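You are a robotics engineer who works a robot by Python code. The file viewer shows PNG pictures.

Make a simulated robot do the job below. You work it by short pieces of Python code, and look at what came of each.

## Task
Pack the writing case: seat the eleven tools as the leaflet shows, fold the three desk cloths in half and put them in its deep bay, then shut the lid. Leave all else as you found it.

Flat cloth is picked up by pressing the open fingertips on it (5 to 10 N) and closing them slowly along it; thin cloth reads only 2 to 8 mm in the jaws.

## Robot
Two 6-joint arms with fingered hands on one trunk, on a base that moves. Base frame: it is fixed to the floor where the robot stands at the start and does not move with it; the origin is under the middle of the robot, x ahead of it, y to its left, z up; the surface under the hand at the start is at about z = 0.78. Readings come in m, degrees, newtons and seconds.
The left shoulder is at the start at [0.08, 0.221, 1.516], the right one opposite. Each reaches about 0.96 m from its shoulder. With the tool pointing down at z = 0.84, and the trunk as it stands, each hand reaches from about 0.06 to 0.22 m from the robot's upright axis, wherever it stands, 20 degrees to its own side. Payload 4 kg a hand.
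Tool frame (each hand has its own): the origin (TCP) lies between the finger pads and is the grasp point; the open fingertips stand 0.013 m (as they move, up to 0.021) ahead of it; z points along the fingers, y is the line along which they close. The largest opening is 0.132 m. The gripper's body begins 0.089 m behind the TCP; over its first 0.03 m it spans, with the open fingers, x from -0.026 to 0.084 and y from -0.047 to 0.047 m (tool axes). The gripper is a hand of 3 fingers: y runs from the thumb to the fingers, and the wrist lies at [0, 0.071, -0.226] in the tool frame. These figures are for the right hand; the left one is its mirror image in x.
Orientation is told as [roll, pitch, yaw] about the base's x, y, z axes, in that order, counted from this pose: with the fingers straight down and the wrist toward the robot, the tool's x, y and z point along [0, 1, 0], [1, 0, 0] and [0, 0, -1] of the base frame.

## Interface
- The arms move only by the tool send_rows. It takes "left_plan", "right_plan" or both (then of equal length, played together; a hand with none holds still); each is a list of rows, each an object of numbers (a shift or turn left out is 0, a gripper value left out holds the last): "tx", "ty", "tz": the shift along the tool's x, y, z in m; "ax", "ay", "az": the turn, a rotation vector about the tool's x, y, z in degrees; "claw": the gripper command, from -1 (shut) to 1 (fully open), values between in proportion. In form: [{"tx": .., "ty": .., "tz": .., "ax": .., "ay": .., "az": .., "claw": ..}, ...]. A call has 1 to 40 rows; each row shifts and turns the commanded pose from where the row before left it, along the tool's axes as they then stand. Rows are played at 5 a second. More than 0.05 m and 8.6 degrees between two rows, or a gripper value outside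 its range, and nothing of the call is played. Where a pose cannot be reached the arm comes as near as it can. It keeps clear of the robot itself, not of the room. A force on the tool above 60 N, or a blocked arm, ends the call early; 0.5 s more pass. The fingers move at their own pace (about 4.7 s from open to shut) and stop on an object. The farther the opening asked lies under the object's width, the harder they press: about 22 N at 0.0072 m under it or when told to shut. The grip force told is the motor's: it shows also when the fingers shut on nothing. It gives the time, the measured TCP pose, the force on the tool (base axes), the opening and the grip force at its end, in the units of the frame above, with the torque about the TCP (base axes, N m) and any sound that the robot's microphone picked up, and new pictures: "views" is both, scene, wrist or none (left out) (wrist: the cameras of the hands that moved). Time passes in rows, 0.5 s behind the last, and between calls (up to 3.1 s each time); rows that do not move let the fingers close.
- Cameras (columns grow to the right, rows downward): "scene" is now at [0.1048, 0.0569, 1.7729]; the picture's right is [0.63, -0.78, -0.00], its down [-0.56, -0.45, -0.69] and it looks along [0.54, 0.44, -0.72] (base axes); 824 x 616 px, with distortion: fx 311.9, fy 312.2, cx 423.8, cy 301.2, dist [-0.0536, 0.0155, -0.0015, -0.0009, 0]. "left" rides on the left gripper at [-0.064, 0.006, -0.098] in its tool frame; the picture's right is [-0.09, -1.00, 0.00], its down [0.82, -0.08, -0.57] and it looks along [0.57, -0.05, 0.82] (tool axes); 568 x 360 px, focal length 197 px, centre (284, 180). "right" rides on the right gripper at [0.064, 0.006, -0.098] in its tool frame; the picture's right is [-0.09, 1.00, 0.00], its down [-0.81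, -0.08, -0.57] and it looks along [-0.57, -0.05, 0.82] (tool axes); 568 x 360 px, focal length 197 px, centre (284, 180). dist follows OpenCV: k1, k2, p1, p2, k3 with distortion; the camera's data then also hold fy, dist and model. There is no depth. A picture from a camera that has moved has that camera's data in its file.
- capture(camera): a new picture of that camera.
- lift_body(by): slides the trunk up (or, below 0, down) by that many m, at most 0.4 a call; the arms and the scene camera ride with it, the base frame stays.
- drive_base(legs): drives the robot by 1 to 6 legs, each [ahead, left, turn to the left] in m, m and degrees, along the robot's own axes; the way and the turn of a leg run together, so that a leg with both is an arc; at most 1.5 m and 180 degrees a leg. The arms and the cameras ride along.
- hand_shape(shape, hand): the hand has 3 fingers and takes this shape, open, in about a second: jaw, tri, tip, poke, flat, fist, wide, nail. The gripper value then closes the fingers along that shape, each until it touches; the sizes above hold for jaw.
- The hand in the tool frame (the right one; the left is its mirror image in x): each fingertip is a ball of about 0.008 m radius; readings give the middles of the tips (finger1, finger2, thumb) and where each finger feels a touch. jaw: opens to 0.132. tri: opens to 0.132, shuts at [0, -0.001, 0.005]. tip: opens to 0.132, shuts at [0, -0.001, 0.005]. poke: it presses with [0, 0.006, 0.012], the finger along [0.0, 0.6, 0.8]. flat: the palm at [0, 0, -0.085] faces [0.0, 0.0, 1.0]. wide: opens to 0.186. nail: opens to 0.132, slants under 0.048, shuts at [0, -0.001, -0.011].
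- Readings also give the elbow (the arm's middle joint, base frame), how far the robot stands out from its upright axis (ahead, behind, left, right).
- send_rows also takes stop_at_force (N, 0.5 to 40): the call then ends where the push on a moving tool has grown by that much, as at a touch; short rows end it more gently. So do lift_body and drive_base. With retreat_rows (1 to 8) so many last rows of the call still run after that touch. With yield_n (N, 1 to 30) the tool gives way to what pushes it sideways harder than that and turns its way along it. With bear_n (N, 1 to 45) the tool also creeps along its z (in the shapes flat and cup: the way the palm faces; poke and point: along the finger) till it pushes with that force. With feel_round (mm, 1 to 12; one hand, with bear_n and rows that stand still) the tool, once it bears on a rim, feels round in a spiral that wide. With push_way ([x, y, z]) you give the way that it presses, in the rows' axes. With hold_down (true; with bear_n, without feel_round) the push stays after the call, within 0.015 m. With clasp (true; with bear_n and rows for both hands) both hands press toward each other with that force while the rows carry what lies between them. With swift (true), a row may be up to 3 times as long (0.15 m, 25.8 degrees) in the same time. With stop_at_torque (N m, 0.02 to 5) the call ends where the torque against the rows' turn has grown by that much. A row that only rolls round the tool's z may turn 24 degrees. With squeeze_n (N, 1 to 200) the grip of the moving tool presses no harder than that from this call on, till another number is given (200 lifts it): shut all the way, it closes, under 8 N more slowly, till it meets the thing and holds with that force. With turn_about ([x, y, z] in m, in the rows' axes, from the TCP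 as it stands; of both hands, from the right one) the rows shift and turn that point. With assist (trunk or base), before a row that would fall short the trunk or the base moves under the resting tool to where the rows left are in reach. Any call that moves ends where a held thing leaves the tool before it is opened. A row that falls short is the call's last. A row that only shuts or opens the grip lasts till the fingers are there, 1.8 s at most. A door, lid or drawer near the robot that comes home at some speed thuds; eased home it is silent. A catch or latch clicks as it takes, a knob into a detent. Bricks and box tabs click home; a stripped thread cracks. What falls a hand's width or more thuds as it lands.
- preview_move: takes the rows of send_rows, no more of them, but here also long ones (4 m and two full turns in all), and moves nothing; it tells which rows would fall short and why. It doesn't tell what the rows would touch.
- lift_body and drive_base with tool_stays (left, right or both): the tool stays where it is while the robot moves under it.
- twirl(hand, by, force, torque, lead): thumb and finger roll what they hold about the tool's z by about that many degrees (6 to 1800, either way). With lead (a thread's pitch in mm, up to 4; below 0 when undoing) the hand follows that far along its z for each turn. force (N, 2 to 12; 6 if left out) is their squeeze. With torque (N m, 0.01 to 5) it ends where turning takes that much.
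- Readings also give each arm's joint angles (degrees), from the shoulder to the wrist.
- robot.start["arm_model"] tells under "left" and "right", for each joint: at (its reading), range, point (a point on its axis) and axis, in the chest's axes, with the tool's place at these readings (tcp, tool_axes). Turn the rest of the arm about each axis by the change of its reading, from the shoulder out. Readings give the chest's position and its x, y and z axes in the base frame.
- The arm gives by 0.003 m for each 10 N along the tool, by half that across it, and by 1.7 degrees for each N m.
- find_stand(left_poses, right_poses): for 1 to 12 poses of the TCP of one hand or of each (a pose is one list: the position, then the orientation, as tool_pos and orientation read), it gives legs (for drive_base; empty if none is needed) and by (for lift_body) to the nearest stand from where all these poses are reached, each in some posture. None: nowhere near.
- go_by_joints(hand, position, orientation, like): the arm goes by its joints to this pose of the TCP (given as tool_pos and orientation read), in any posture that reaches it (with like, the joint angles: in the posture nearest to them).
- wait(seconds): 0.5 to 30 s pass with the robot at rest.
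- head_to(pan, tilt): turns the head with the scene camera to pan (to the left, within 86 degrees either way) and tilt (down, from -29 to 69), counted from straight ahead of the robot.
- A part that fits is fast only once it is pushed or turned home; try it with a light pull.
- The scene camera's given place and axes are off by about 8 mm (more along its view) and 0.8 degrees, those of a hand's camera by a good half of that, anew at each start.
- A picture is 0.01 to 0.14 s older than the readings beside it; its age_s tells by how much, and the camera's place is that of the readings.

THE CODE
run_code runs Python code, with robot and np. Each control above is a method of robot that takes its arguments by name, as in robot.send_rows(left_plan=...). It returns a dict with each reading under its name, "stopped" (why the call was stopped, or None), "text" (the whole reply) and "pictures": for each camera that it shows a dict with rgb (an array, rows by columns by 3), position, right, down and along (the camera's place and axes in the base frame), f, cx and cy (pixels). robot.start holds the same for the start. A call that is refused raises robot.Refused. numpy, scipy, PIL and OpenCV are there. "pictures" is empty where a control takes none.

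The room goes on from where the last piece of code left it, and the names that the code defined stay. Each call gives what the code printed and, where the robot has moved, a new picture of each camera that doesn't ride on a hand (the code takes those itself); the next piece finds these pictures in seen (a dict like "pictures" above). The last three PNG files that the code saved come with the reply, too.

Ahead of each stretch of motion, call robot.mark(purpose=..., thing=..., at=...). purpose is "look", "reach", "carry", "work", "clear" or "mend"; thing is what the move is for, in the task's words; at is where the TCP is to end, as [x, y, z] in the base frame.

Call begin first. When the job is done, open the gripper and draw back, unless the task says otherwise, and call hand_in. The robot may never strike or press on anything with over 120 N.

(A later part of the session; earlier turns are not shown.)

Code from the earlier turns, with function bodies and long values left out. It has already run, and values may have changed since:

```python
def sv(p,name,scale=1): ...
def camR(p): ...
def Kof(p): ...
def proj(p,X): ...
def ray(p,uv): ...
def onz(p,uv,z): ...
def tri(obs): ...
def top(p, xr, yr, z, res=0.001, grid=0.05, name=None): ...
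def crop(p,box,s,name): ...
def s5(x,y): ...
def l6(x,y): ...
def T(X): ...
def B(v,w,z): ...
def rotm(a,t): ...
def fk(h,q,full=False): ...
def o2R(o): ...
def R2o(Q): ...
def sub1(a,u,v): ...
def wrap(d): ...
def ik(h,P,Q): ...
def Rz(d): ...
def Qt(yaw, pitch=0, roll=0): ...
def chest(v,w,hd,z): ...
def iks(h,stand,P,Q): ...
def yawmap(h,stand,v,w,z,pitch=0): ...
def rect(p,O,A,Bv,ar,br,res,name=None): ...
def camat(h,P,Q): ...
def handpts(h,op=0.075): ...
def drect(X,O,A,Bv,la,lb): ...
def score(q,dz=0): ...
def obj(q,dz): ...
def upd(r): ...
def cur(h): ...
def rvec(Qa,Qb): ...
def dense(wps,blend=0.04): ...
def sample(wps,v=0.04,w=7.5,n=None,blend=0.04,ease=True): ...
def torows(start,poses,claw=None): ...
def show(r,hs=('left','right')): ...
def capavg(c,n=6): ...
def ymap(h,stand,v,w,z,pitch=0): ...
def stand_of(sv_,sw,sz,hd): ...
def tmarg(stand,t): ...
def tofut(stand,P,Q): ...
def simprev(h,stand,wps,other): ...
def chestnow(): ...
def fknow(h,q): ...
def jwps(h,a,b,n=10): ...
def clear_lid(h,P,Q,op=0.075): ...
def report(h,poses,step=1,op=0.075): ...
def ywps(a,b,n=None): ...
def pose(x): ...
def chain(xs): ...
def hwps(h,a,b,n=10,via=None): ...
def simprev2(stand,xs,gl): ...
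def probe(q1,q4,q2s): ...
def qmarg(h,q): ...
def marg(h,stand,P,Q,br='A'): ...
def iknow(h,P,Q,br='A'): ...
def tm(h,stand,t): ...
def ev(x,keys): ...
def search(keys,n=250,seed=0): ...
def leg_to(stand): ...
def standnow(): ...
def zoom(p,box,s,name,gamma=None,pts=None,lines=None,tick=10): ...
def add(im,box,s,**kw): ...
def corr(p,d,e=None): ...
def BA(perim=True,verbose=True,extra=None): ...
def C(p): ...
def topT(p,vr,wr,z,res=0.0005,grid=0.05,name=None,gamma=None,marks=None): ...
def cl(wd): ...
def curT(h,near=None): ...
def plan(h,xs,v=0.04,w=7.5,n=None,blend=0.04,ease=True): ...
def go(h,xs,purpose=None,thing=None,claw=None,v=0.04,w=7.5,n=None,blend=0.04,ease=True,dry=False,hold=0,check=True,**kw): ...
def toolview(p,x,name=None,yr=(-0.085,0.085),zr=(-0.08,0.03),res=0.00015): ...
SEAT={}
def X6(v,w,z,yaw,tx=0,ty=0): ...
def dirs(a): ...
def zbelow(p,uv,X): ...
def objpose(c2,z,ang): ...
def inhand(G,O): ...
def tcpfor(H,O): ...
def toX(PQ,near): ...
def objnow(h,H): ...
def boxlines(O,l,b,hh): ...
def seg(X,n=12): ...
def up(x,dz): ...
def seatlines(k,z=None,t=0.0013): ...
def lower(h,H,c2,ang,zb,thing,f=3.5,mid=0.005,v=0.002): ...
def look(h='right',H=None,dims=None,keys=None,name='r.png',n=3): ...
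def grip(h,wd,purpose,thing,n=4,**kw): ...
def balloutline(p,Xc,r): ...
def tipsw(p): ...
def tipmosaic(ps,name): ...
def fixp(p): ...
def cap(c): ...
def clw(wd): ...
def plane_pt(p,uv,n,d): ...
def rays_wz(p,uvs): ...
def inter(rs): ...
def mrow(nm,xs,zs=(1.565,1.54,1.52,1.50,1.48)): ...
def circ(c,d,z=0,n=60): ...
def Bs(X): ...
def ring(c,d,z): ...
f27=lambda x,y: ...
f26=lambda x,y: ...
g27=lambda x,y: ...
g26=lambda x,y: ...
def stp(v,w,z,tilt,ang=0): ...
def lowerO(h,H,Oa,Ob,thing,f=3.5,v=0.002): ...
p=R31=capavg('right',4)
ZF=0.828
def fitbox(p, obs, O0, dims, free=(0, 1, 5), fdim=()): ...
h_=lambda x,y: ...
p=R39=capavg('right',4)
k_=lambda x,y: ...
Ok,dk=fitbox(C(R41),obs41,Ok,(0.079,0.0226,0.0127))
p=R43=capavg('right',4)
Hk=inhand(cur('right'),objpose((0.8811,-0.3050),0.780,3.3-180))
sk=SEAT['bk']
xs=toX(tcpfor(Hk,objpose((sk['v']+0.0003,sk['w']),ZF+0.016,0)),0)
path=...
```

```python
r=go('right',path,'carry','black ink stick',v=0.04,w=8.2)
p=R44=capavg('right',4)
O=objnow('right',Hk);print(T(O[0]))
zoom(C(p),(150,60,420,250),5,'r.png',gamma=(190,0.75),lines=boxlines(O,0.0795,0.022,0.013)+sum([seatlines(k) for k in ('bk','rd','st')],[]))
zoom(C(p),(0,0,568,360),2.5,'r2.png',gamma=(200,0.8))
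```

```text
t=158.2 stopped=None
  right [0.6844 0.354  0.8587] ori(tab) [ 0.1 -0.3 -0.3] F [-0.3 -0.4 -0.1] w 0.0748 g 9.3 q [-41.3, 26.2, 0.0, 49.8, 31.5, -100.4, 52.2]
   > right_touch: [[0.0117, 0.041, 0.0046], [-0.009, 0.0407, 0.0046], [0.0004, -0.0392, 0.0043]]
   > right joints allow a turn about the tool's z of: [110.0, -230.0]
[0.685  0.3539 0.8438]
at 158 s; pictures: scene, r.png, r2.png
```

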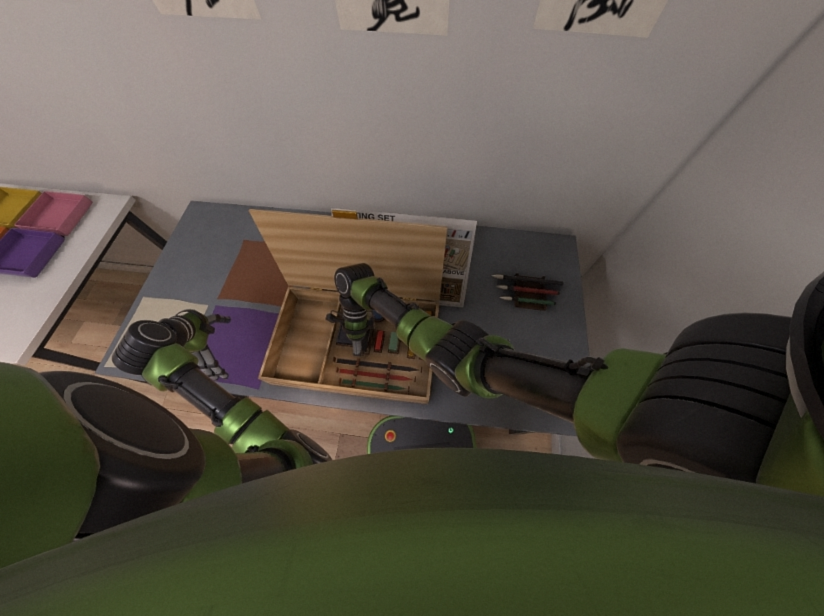

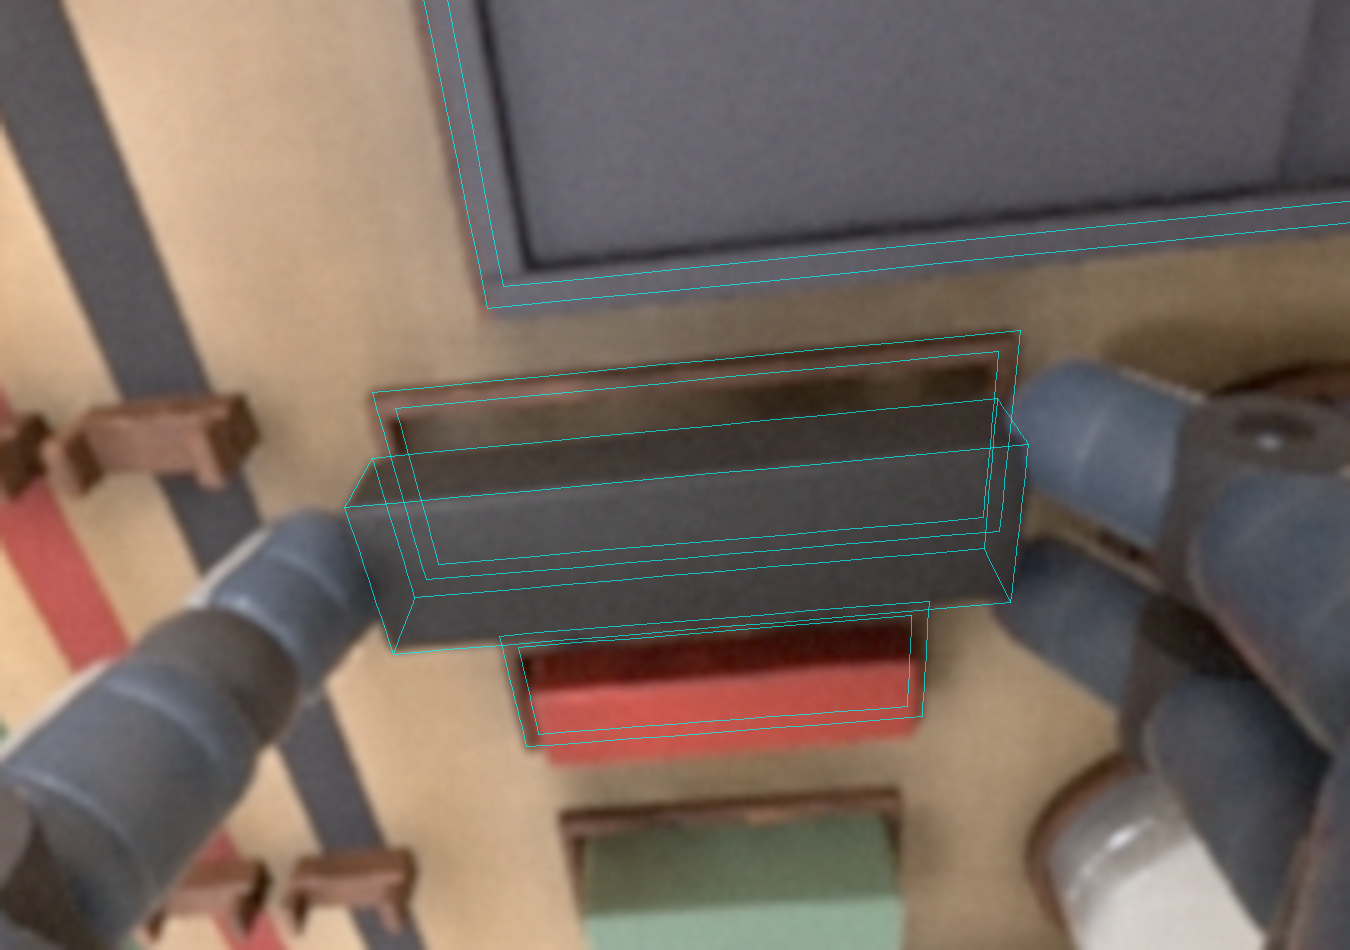

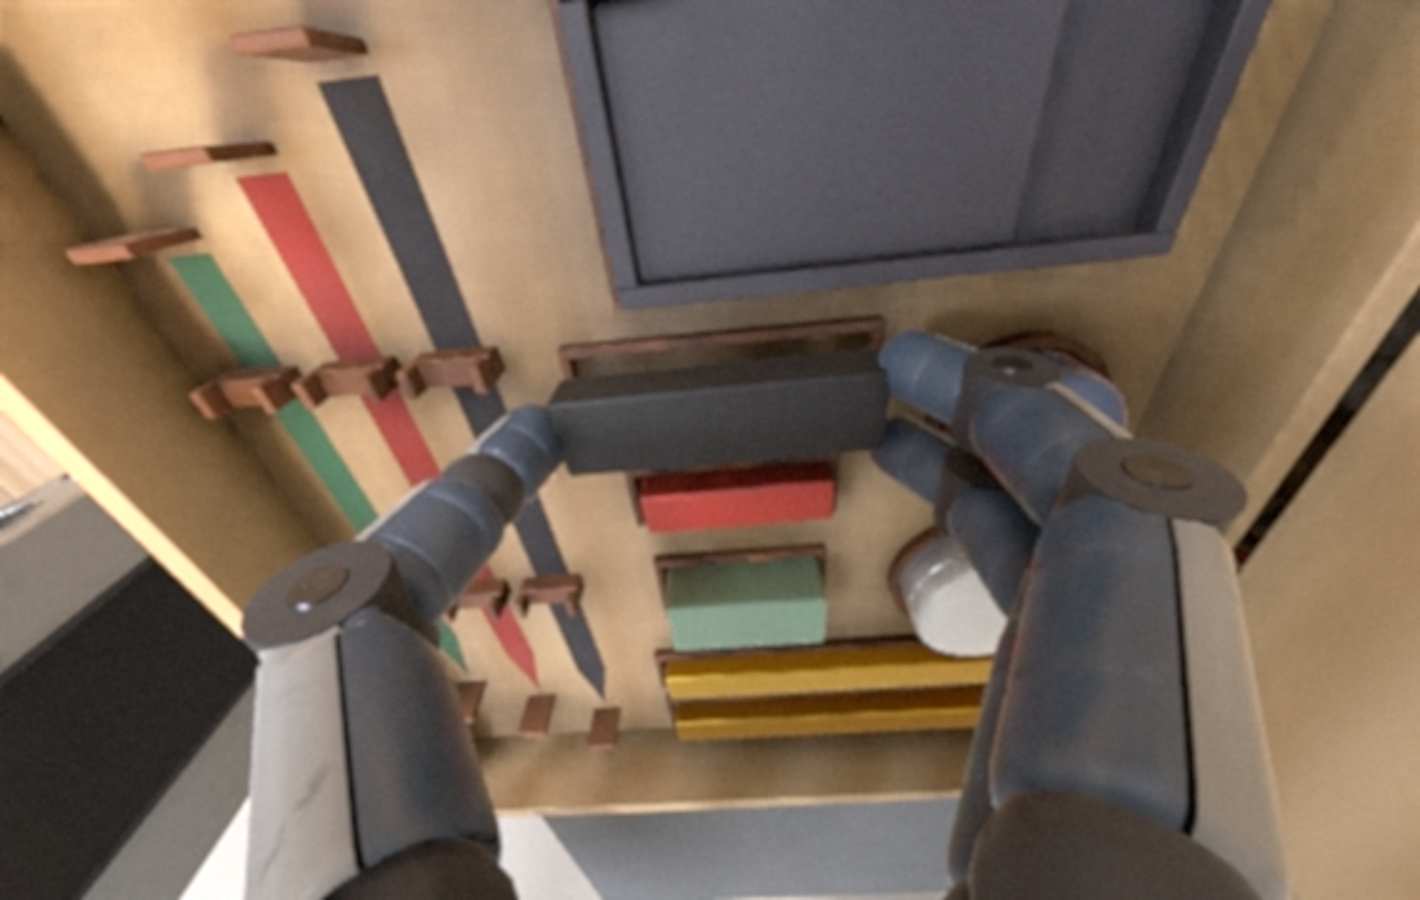

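```python
r=lower('right',Hk,(0.6865,0.3533),0,ZF,'black ink stick')
p=R45=capavg('right',4)
zoom(C(p),(150,60,420,250),5,'r.png',gamma=(190,0.75))
```

```text
t=159.9 stopped=stopped in row 6 (right hand): the force on the tool changed by as much as was asked; the commanded pose now lies on the row's line, as far along as the tool got
  right [0.6862 0.3535 0.8464] ori(tab) [ 0.1 -0.2 -0.8] F [-0.2 -1.4  0.9] w 0.0748 g 9.1 q [-41.1, 27.4, 0.0, 45.6, 31.4, -97.8, 50.9]
   > right_touch: [[0.0107, 0.0408, 0.0053], [-0.0096, 0.0408, 0.005], [0.0004, -0.0391, 0.0044]]
   > right joints allow a turn about the tool's z of: [110.0, -230.0]
   > stopped in row 6 (right hand): the force on the tool changed by as much as was asked; the commanded pose now lies on the row's line, as far along as the tool got
7 rows; object [0.6867 0.3534 0.8315] [-0.  -0.1 -0.2]
at 160 s; pictures: scene, r.png
```

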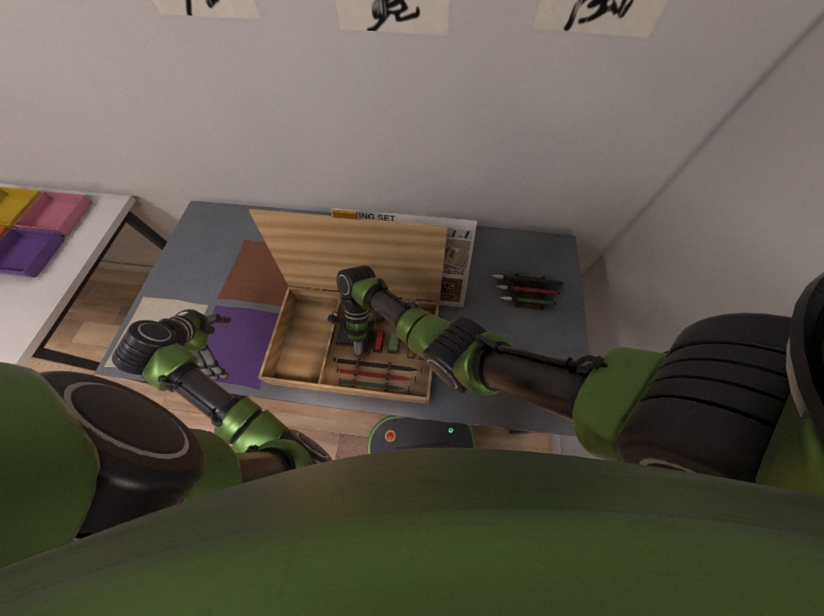

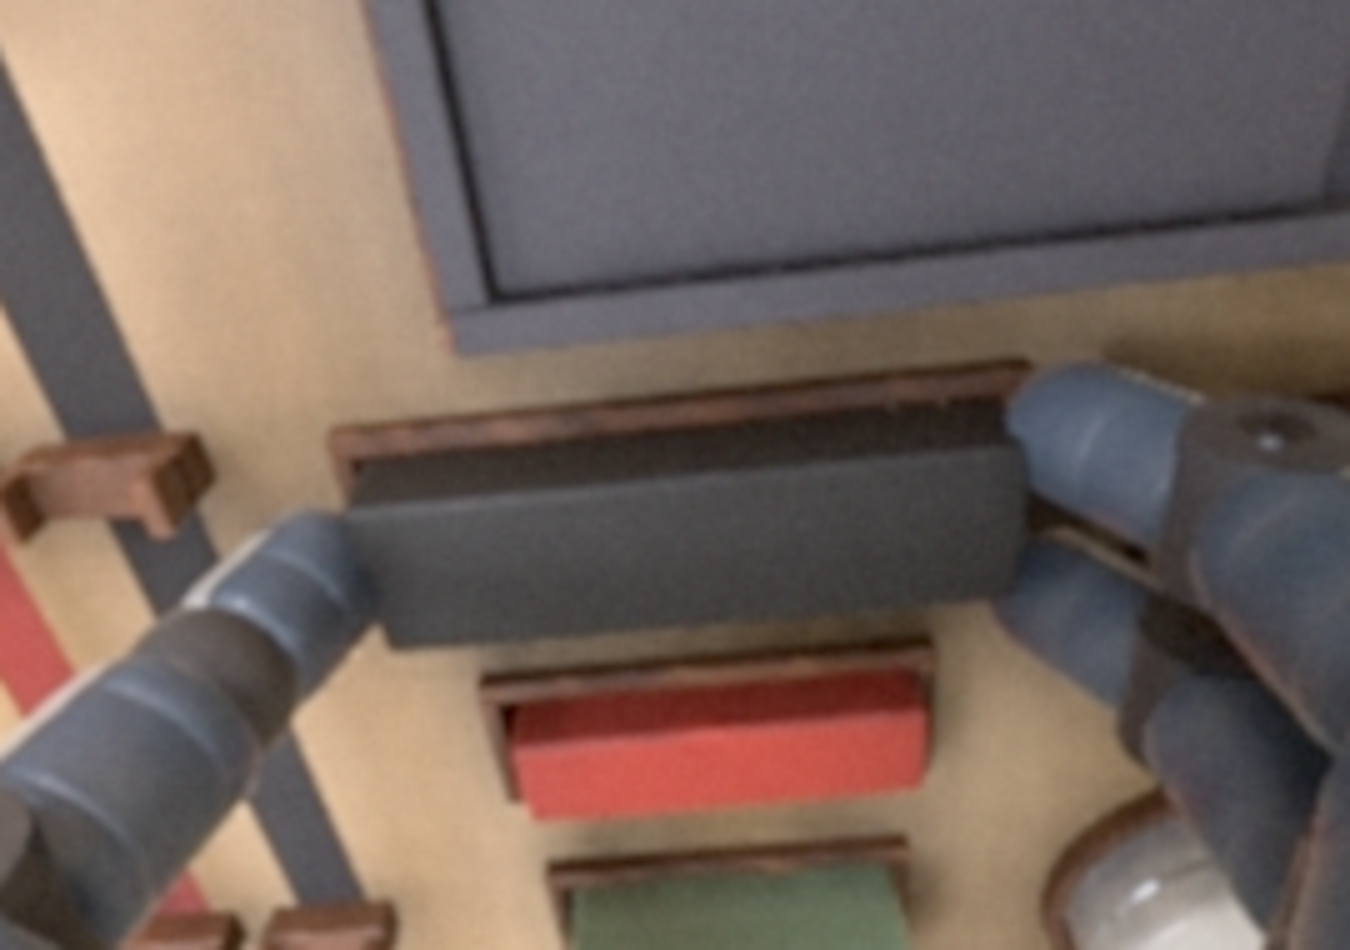

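```python
r=grip('right',0.085,'clear','black ink stick',n=2)
p=R46=capavg('right',4)
Of=objpose((0.6865,0.3533),ZF,0)
zoom(C(p),(150,60,420,250),5,'r.png',gamma=(190,0.75),lines=boxlines(Of,0.0795,0.022,0.013)[:1])
l=capavg('left',4)
zoom(C(l),(230,210,370,300),9,'l.png',gamma=(230,0.9))
```

```text
t=161.0 stopped=None
  right [0.686  0.3533 0.8462] ori(tab) [ 0.1 -0.2 -0.8] F [-0.1 -0.9  0. ] w 0.0847 g 0.1 q [-41.1, 27.4, 0.0, 45.5, 31.3, -97.7, 50.9]
   > left_mean force: [0.01, 0.44, 0.84]
   > right_mean force: [0.35, -1.07, 0.37]
   > right joints allow a turn about the tool's z of: [110.0, -230.0]
[[0.0124, 0.0514, 0.0054], [-0.0118, 0.051, 0.0054], [0.0002, -0.0518, 0.0041]]
at 161 s; pictures: scene, r.png, l.png
```

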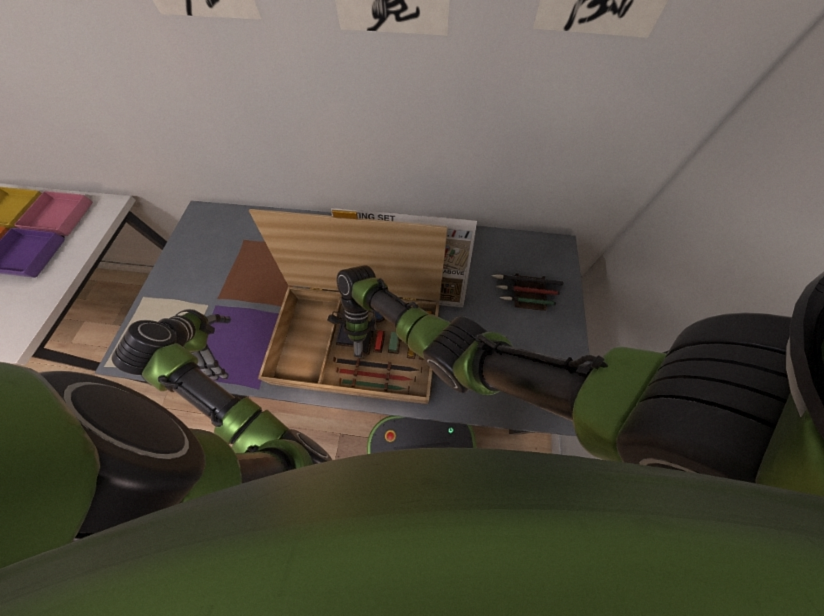

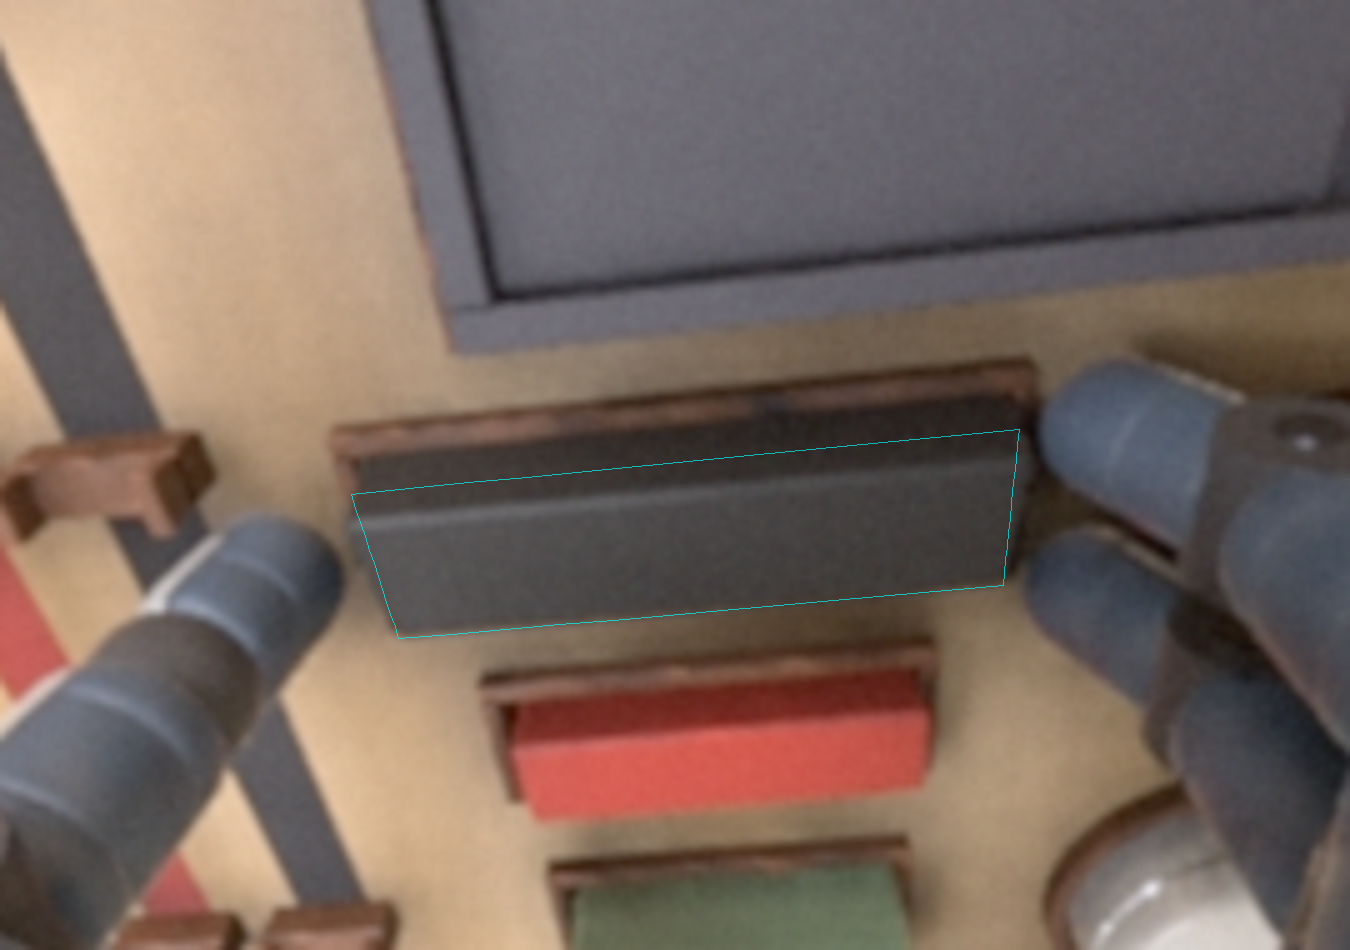

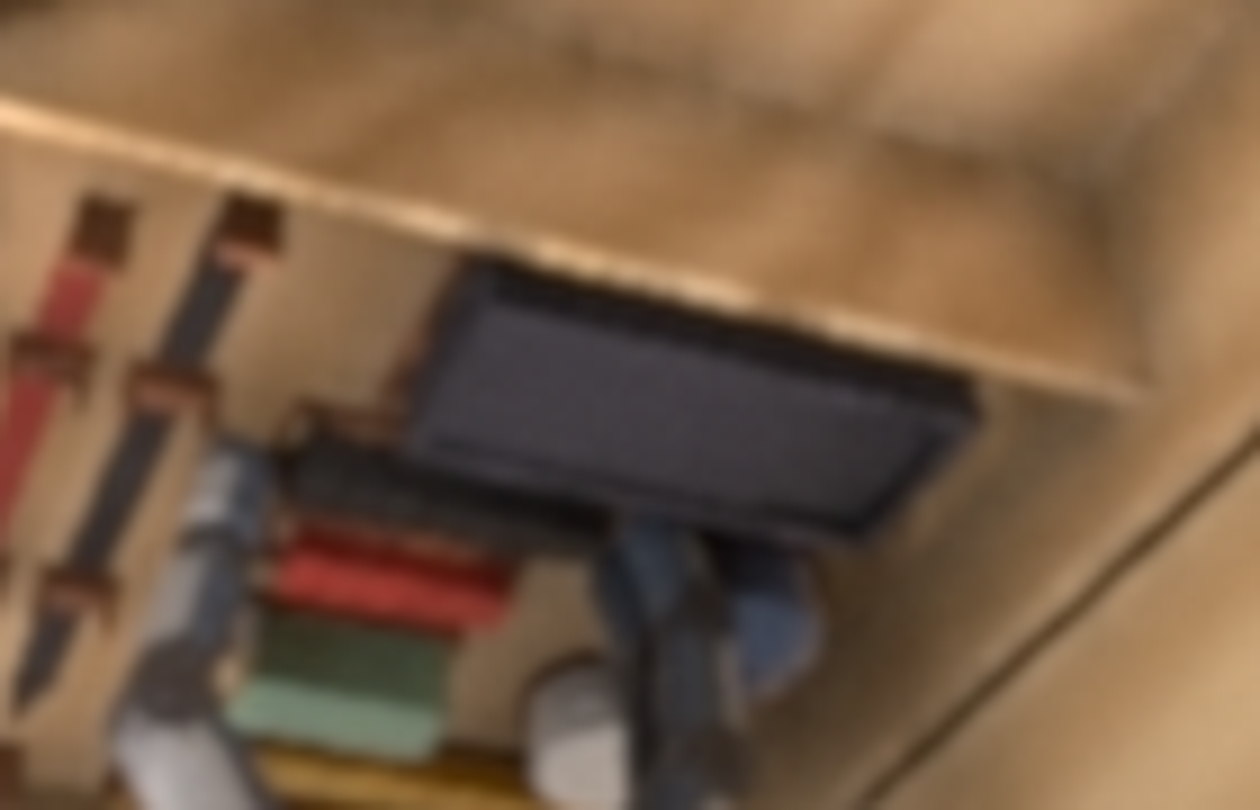

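```python
Orr=objpose((0.6872,0.3146),ZF,0)
a=zoom(C(R45),(205,125,375,230),8,None,gamma=(150,0.7));b=zoom(C(R46),(205,125,375,230),8,None,gamma=(150,0.7))
a.save('r2.png');b.save('r.png')
m_=lambda x,y:(150+x/5,60+y/5)
fitbox(C(R46),[((-1,1,1),m_(353,525)),((1,1,1),m_(1026,460)),((1,-1,1),m_(1008,586)),((-1,-1,1),m_(398,634))],Of,(0.0795,0.022,0.013),free=(0,1,2,3,5))
fitbox(C(R45),[((-1,1,1),m_(345,512)),((1,1,1),m_(1028,445)),((1,-1,1),m_(1010,600)),((-1,-1,1),m_(392,649))],Of,(0.0795,0.022,0.013),free=(0,1,2,3,5))
fitbox(C(R46),[((-1,1,1),m_(513,745)),((1,1,1),m_(929,708)),((1,-1,1),m_(922,785)),((-1,-1,1),m_(535,821))],Orr,(0.060,0.016,0.0127),free=(0,1,2,3,5))
```

```text
obj [0.6868 0.3552 0.8297] [14.72  0.03 -0.2 ] [0.0795 0.022  0.013 ] res [-0.9 -0.5  1.  -0.1 -1.4  0.1  1.4  0.6]
obj [0.6867 0.354  0.8314] [ 2.85  0.   -0.2 ] [0.0795 0.022  0.013 ] res [-0.3 -0.4  0.2  0.2 -0.3 -0.2  0.5  0.4]
obj [0.6878 0.3132 0.827 ] [ 1.12 -0.01  0.82] [0.06   0.016  0.0127] res [-0.   0.1 -0.4 -0.   0.4  0.2 -0.  -0.3]
at 161 s; pictures: r2.png, r.png
```

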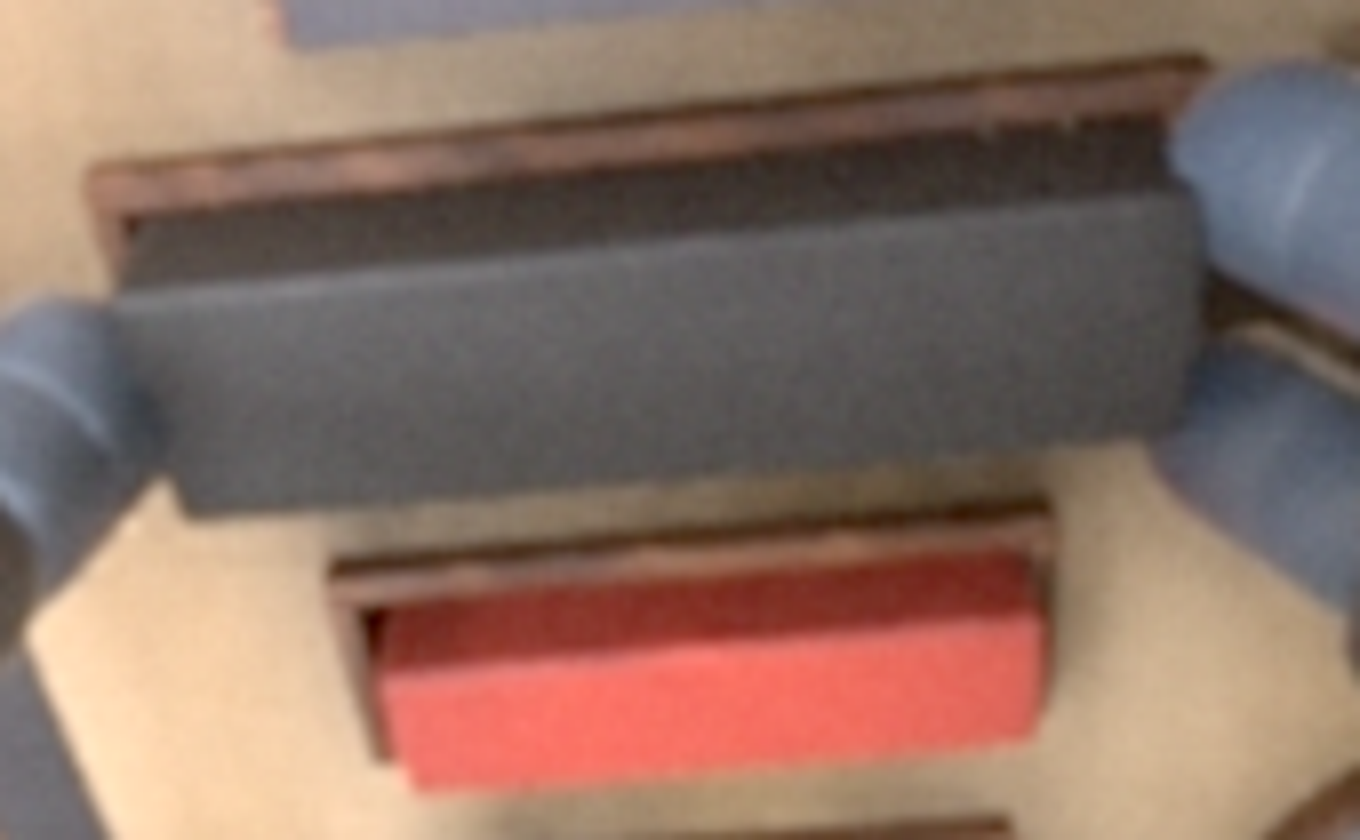

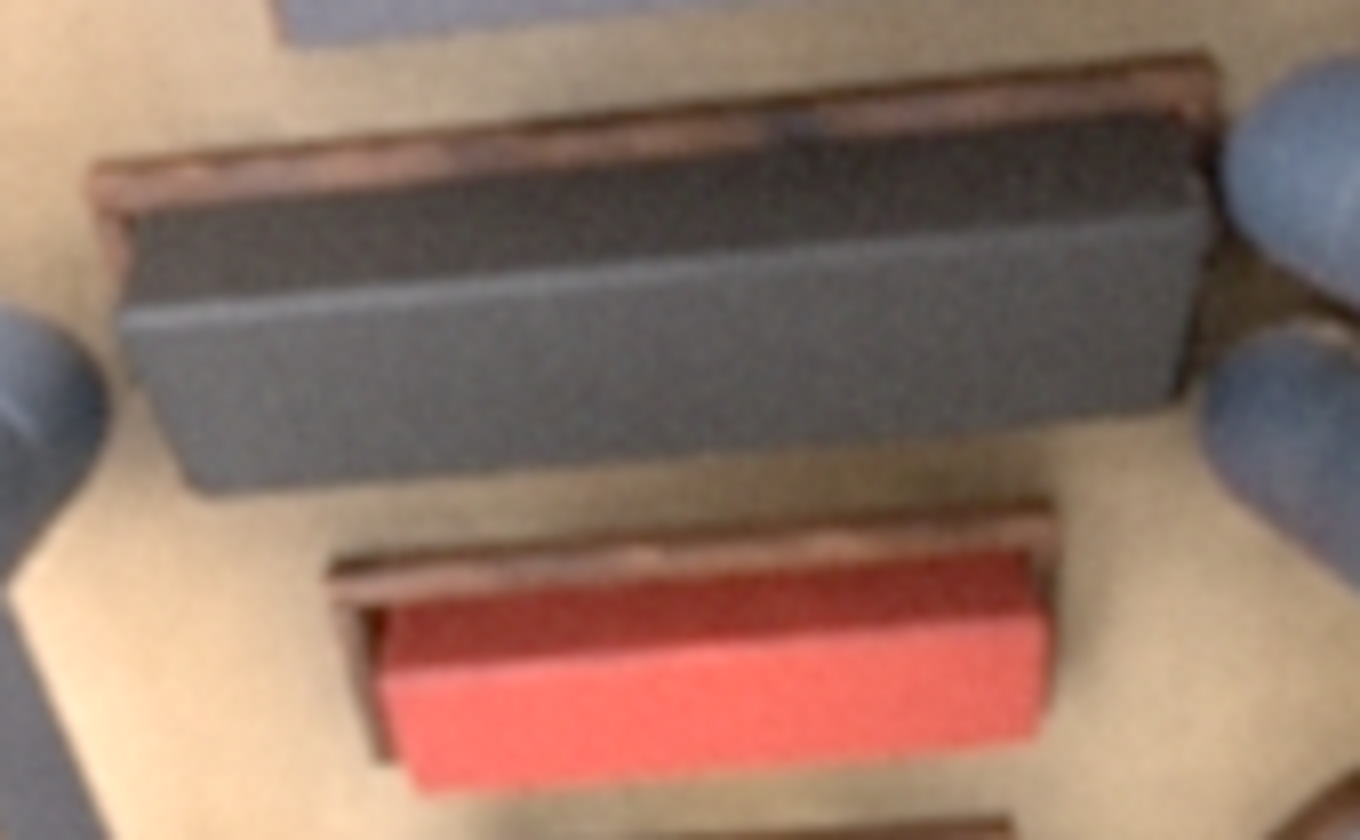

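```python
robot.mark(purpose='mend',thing='black ink stick',at=[float(x) for x in B(0.686,0.3508,0.8462)])
r=upd(robot.send_rows(right_plan=[dict(claw=-1.)]*3,squeeze_n=8));show(r,('right',))
r=upd(robot.send_rows(right_plan=[dict(tx=-0.0009)]*3));show(r,('right',))
p=R47=capavg('right',4)
zoom(C(p),(205,125,375,230),8,'r2.png',gamma=(150,0.7))
```

```text
t=162.4 stopped=None
  right [0.686  0.3533 0.8461] ori(tab) [ 0.1 -0.2 -0.8] F [-0.2 -1.1  0.1] w 0.0751 g 7.5 q [-41.1, 27.4, 0.0, 45.5, 31.4, -97.7, 50.9]
   > left_mean force: [-0.03, 0.5, 0.83]
   > right_mean force: [0.29, -1.07, 0.06]
   > right_touch: [[0.0105, 0.0411, 0.0049], [-0.0107, 0.0405, 0.0062], [0.0, -0.0388, 0.0039]]
   > right joints allow a turn about the tool's z of: [110.0, -230.0]
t=163.8 stopped=None
  right [0.6862 0.3508 0.846 ] ori(tab) [ 0.1 -0.2 -0.8] F [-0.1  0.   0.3] w 0.0751 g 8.3 q [-40.9, 26.9, 0.0, 46.3, 31.3, -98.0, 50.8]
   > right_touch: [[0.0113, 0.0407, 0.0055], [-0.0116, 0.0403, 0.0056], [0.0, -0.0391, 0.004]]
   > right joints allow a turn about the tool's z of: [110.0, -230.0]
at 164 s; pictures: scene, r2.png
```

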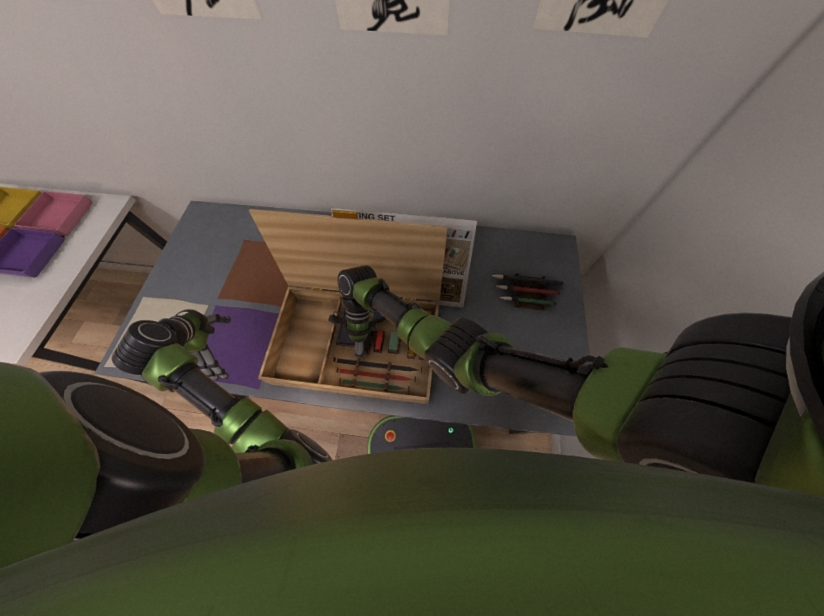

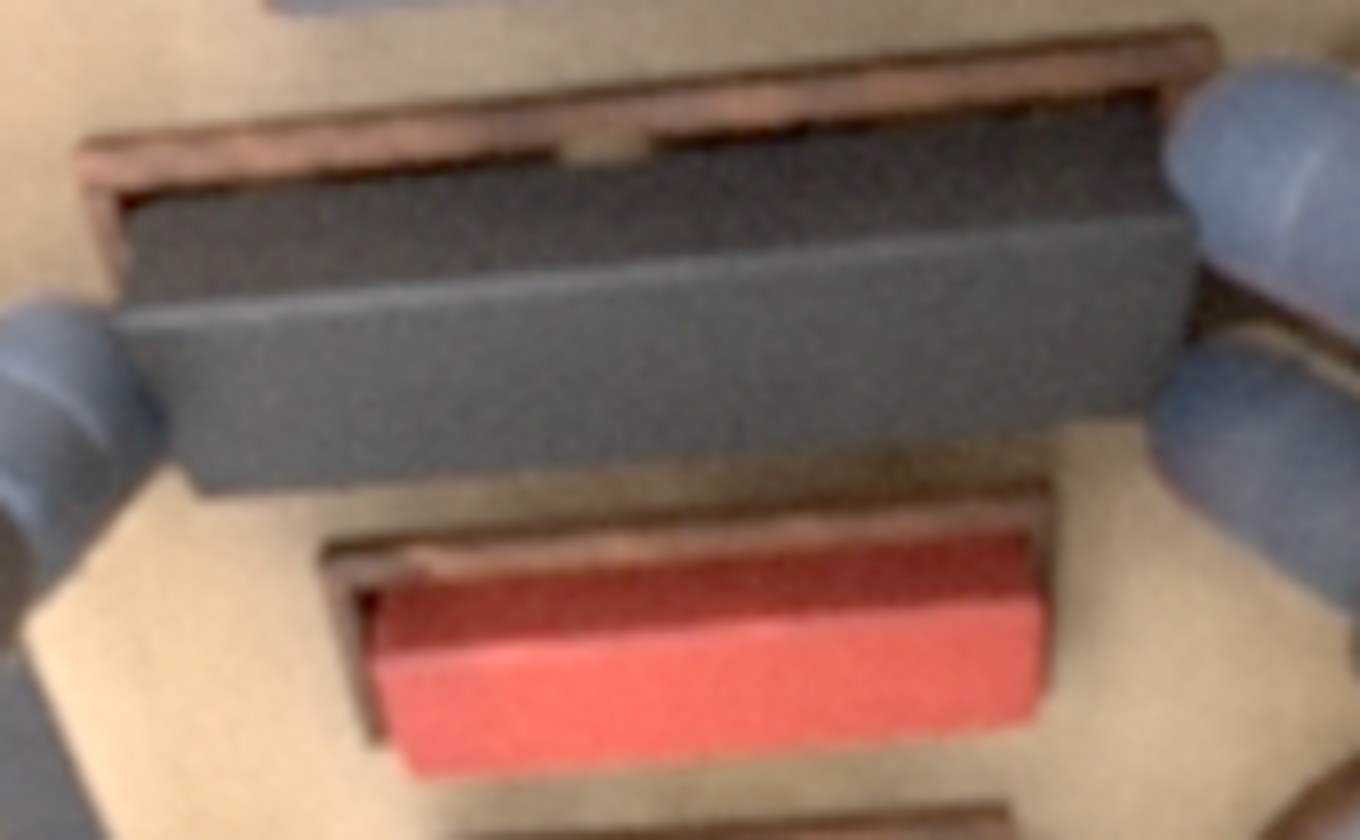

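```python
r=grip('right',0.085,'clear','black ink stick',n=2)
p=R48=capavg('right',4)
Of=objpose((0.6867,0.3527),0.827,0)
zoom(C(p),(205,125,375,230),8,'r2.png',gamma=(150,0.7),lines=boxlines(Of,0.0795,0.0215,0.013)[:1])
```

```text
t=165.0 stopped=None
  right [0.6863 0.3504 0.8457] ori(tab) [ 0.1 -0.2 -0.8] F [-0.1 -0.2 -0.2] w 0.0858 g 0.1 q [-40.9, 26.9, 0.0, 46.3, 31.3, -98.0, 50.8]
   > left_mean force: [0.01, 0.44, 0.85]
   > right_mean force: [-0.03, -0.18, 0.07]
   > right joints allow a turn about the tool's z of: [110.0, -230.0]
[[0.0112, 0.0509, 0.0063], [-0.0116, 0.0509, 0.005], [0.0004, -0.0518, 0.0048]]
at 165 s; pictures: scene, r2.png
```

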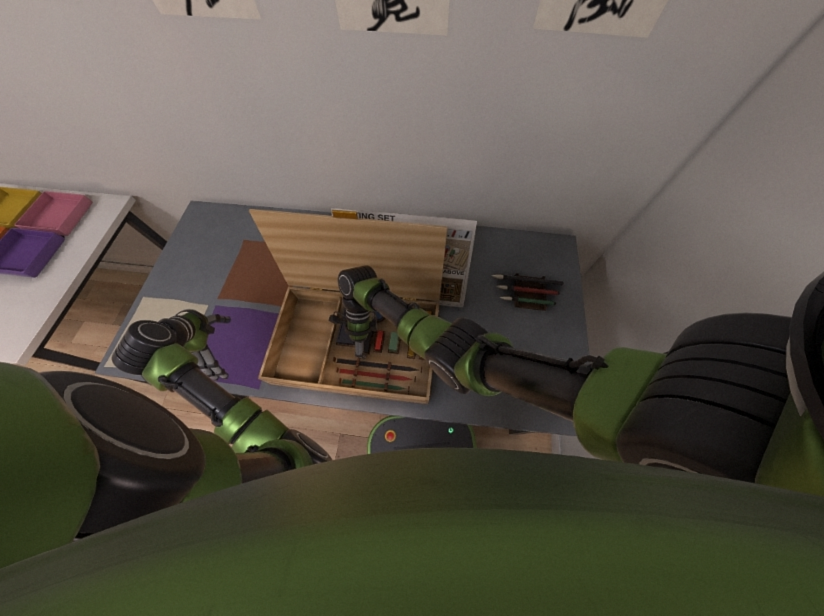

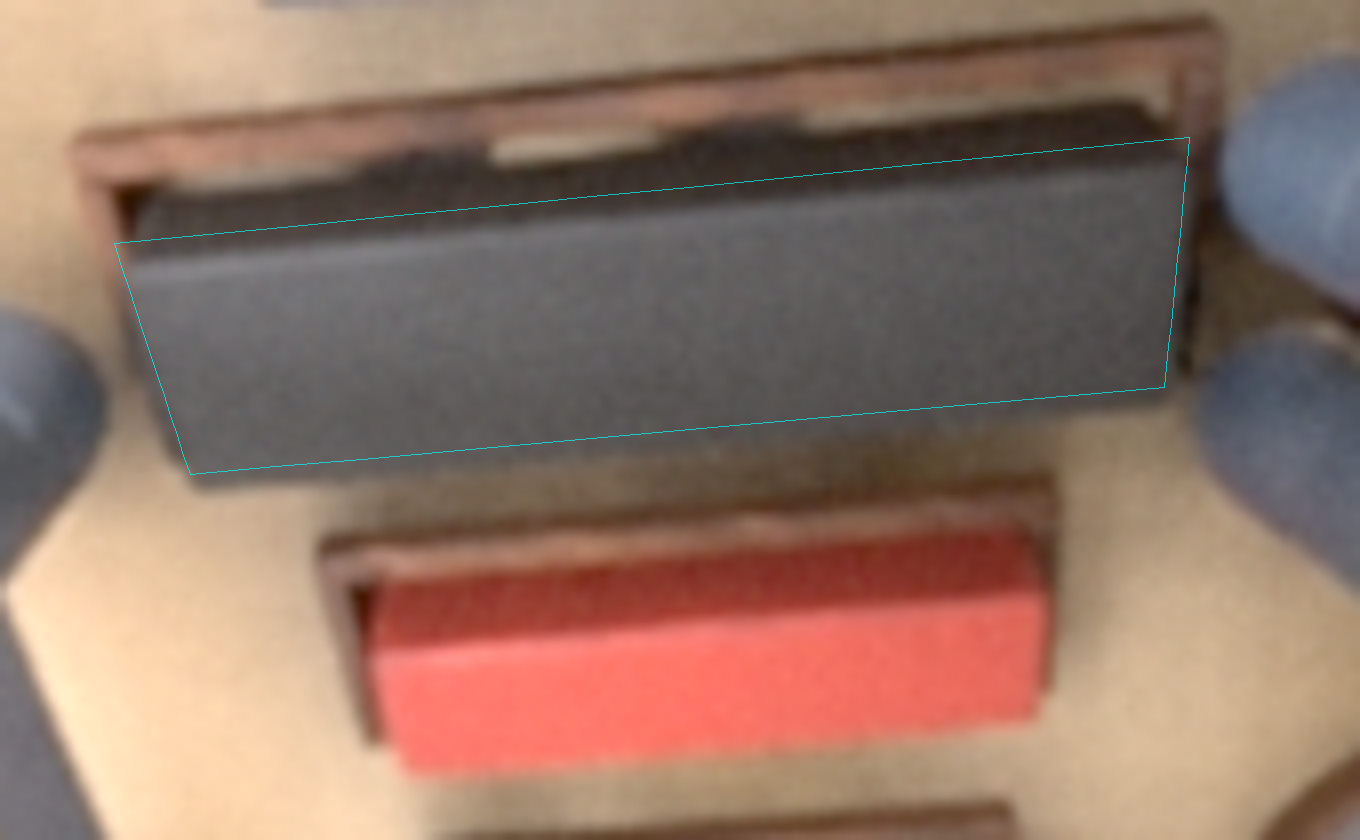

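```python
zoom(C(R44),(10,0,260,190),5.5,'r.png',gamma=(200,0.8))
zoom(C(R39),(130,190,450,310),4.4,'r2.png',gamma=(200,0.8))
zoom(C(R31),(220,220,420,320),7,'r3.png',gamma=(200,0.8))
```

```text
at 165 s; pictures: r.png, r2.png, r3.png
```

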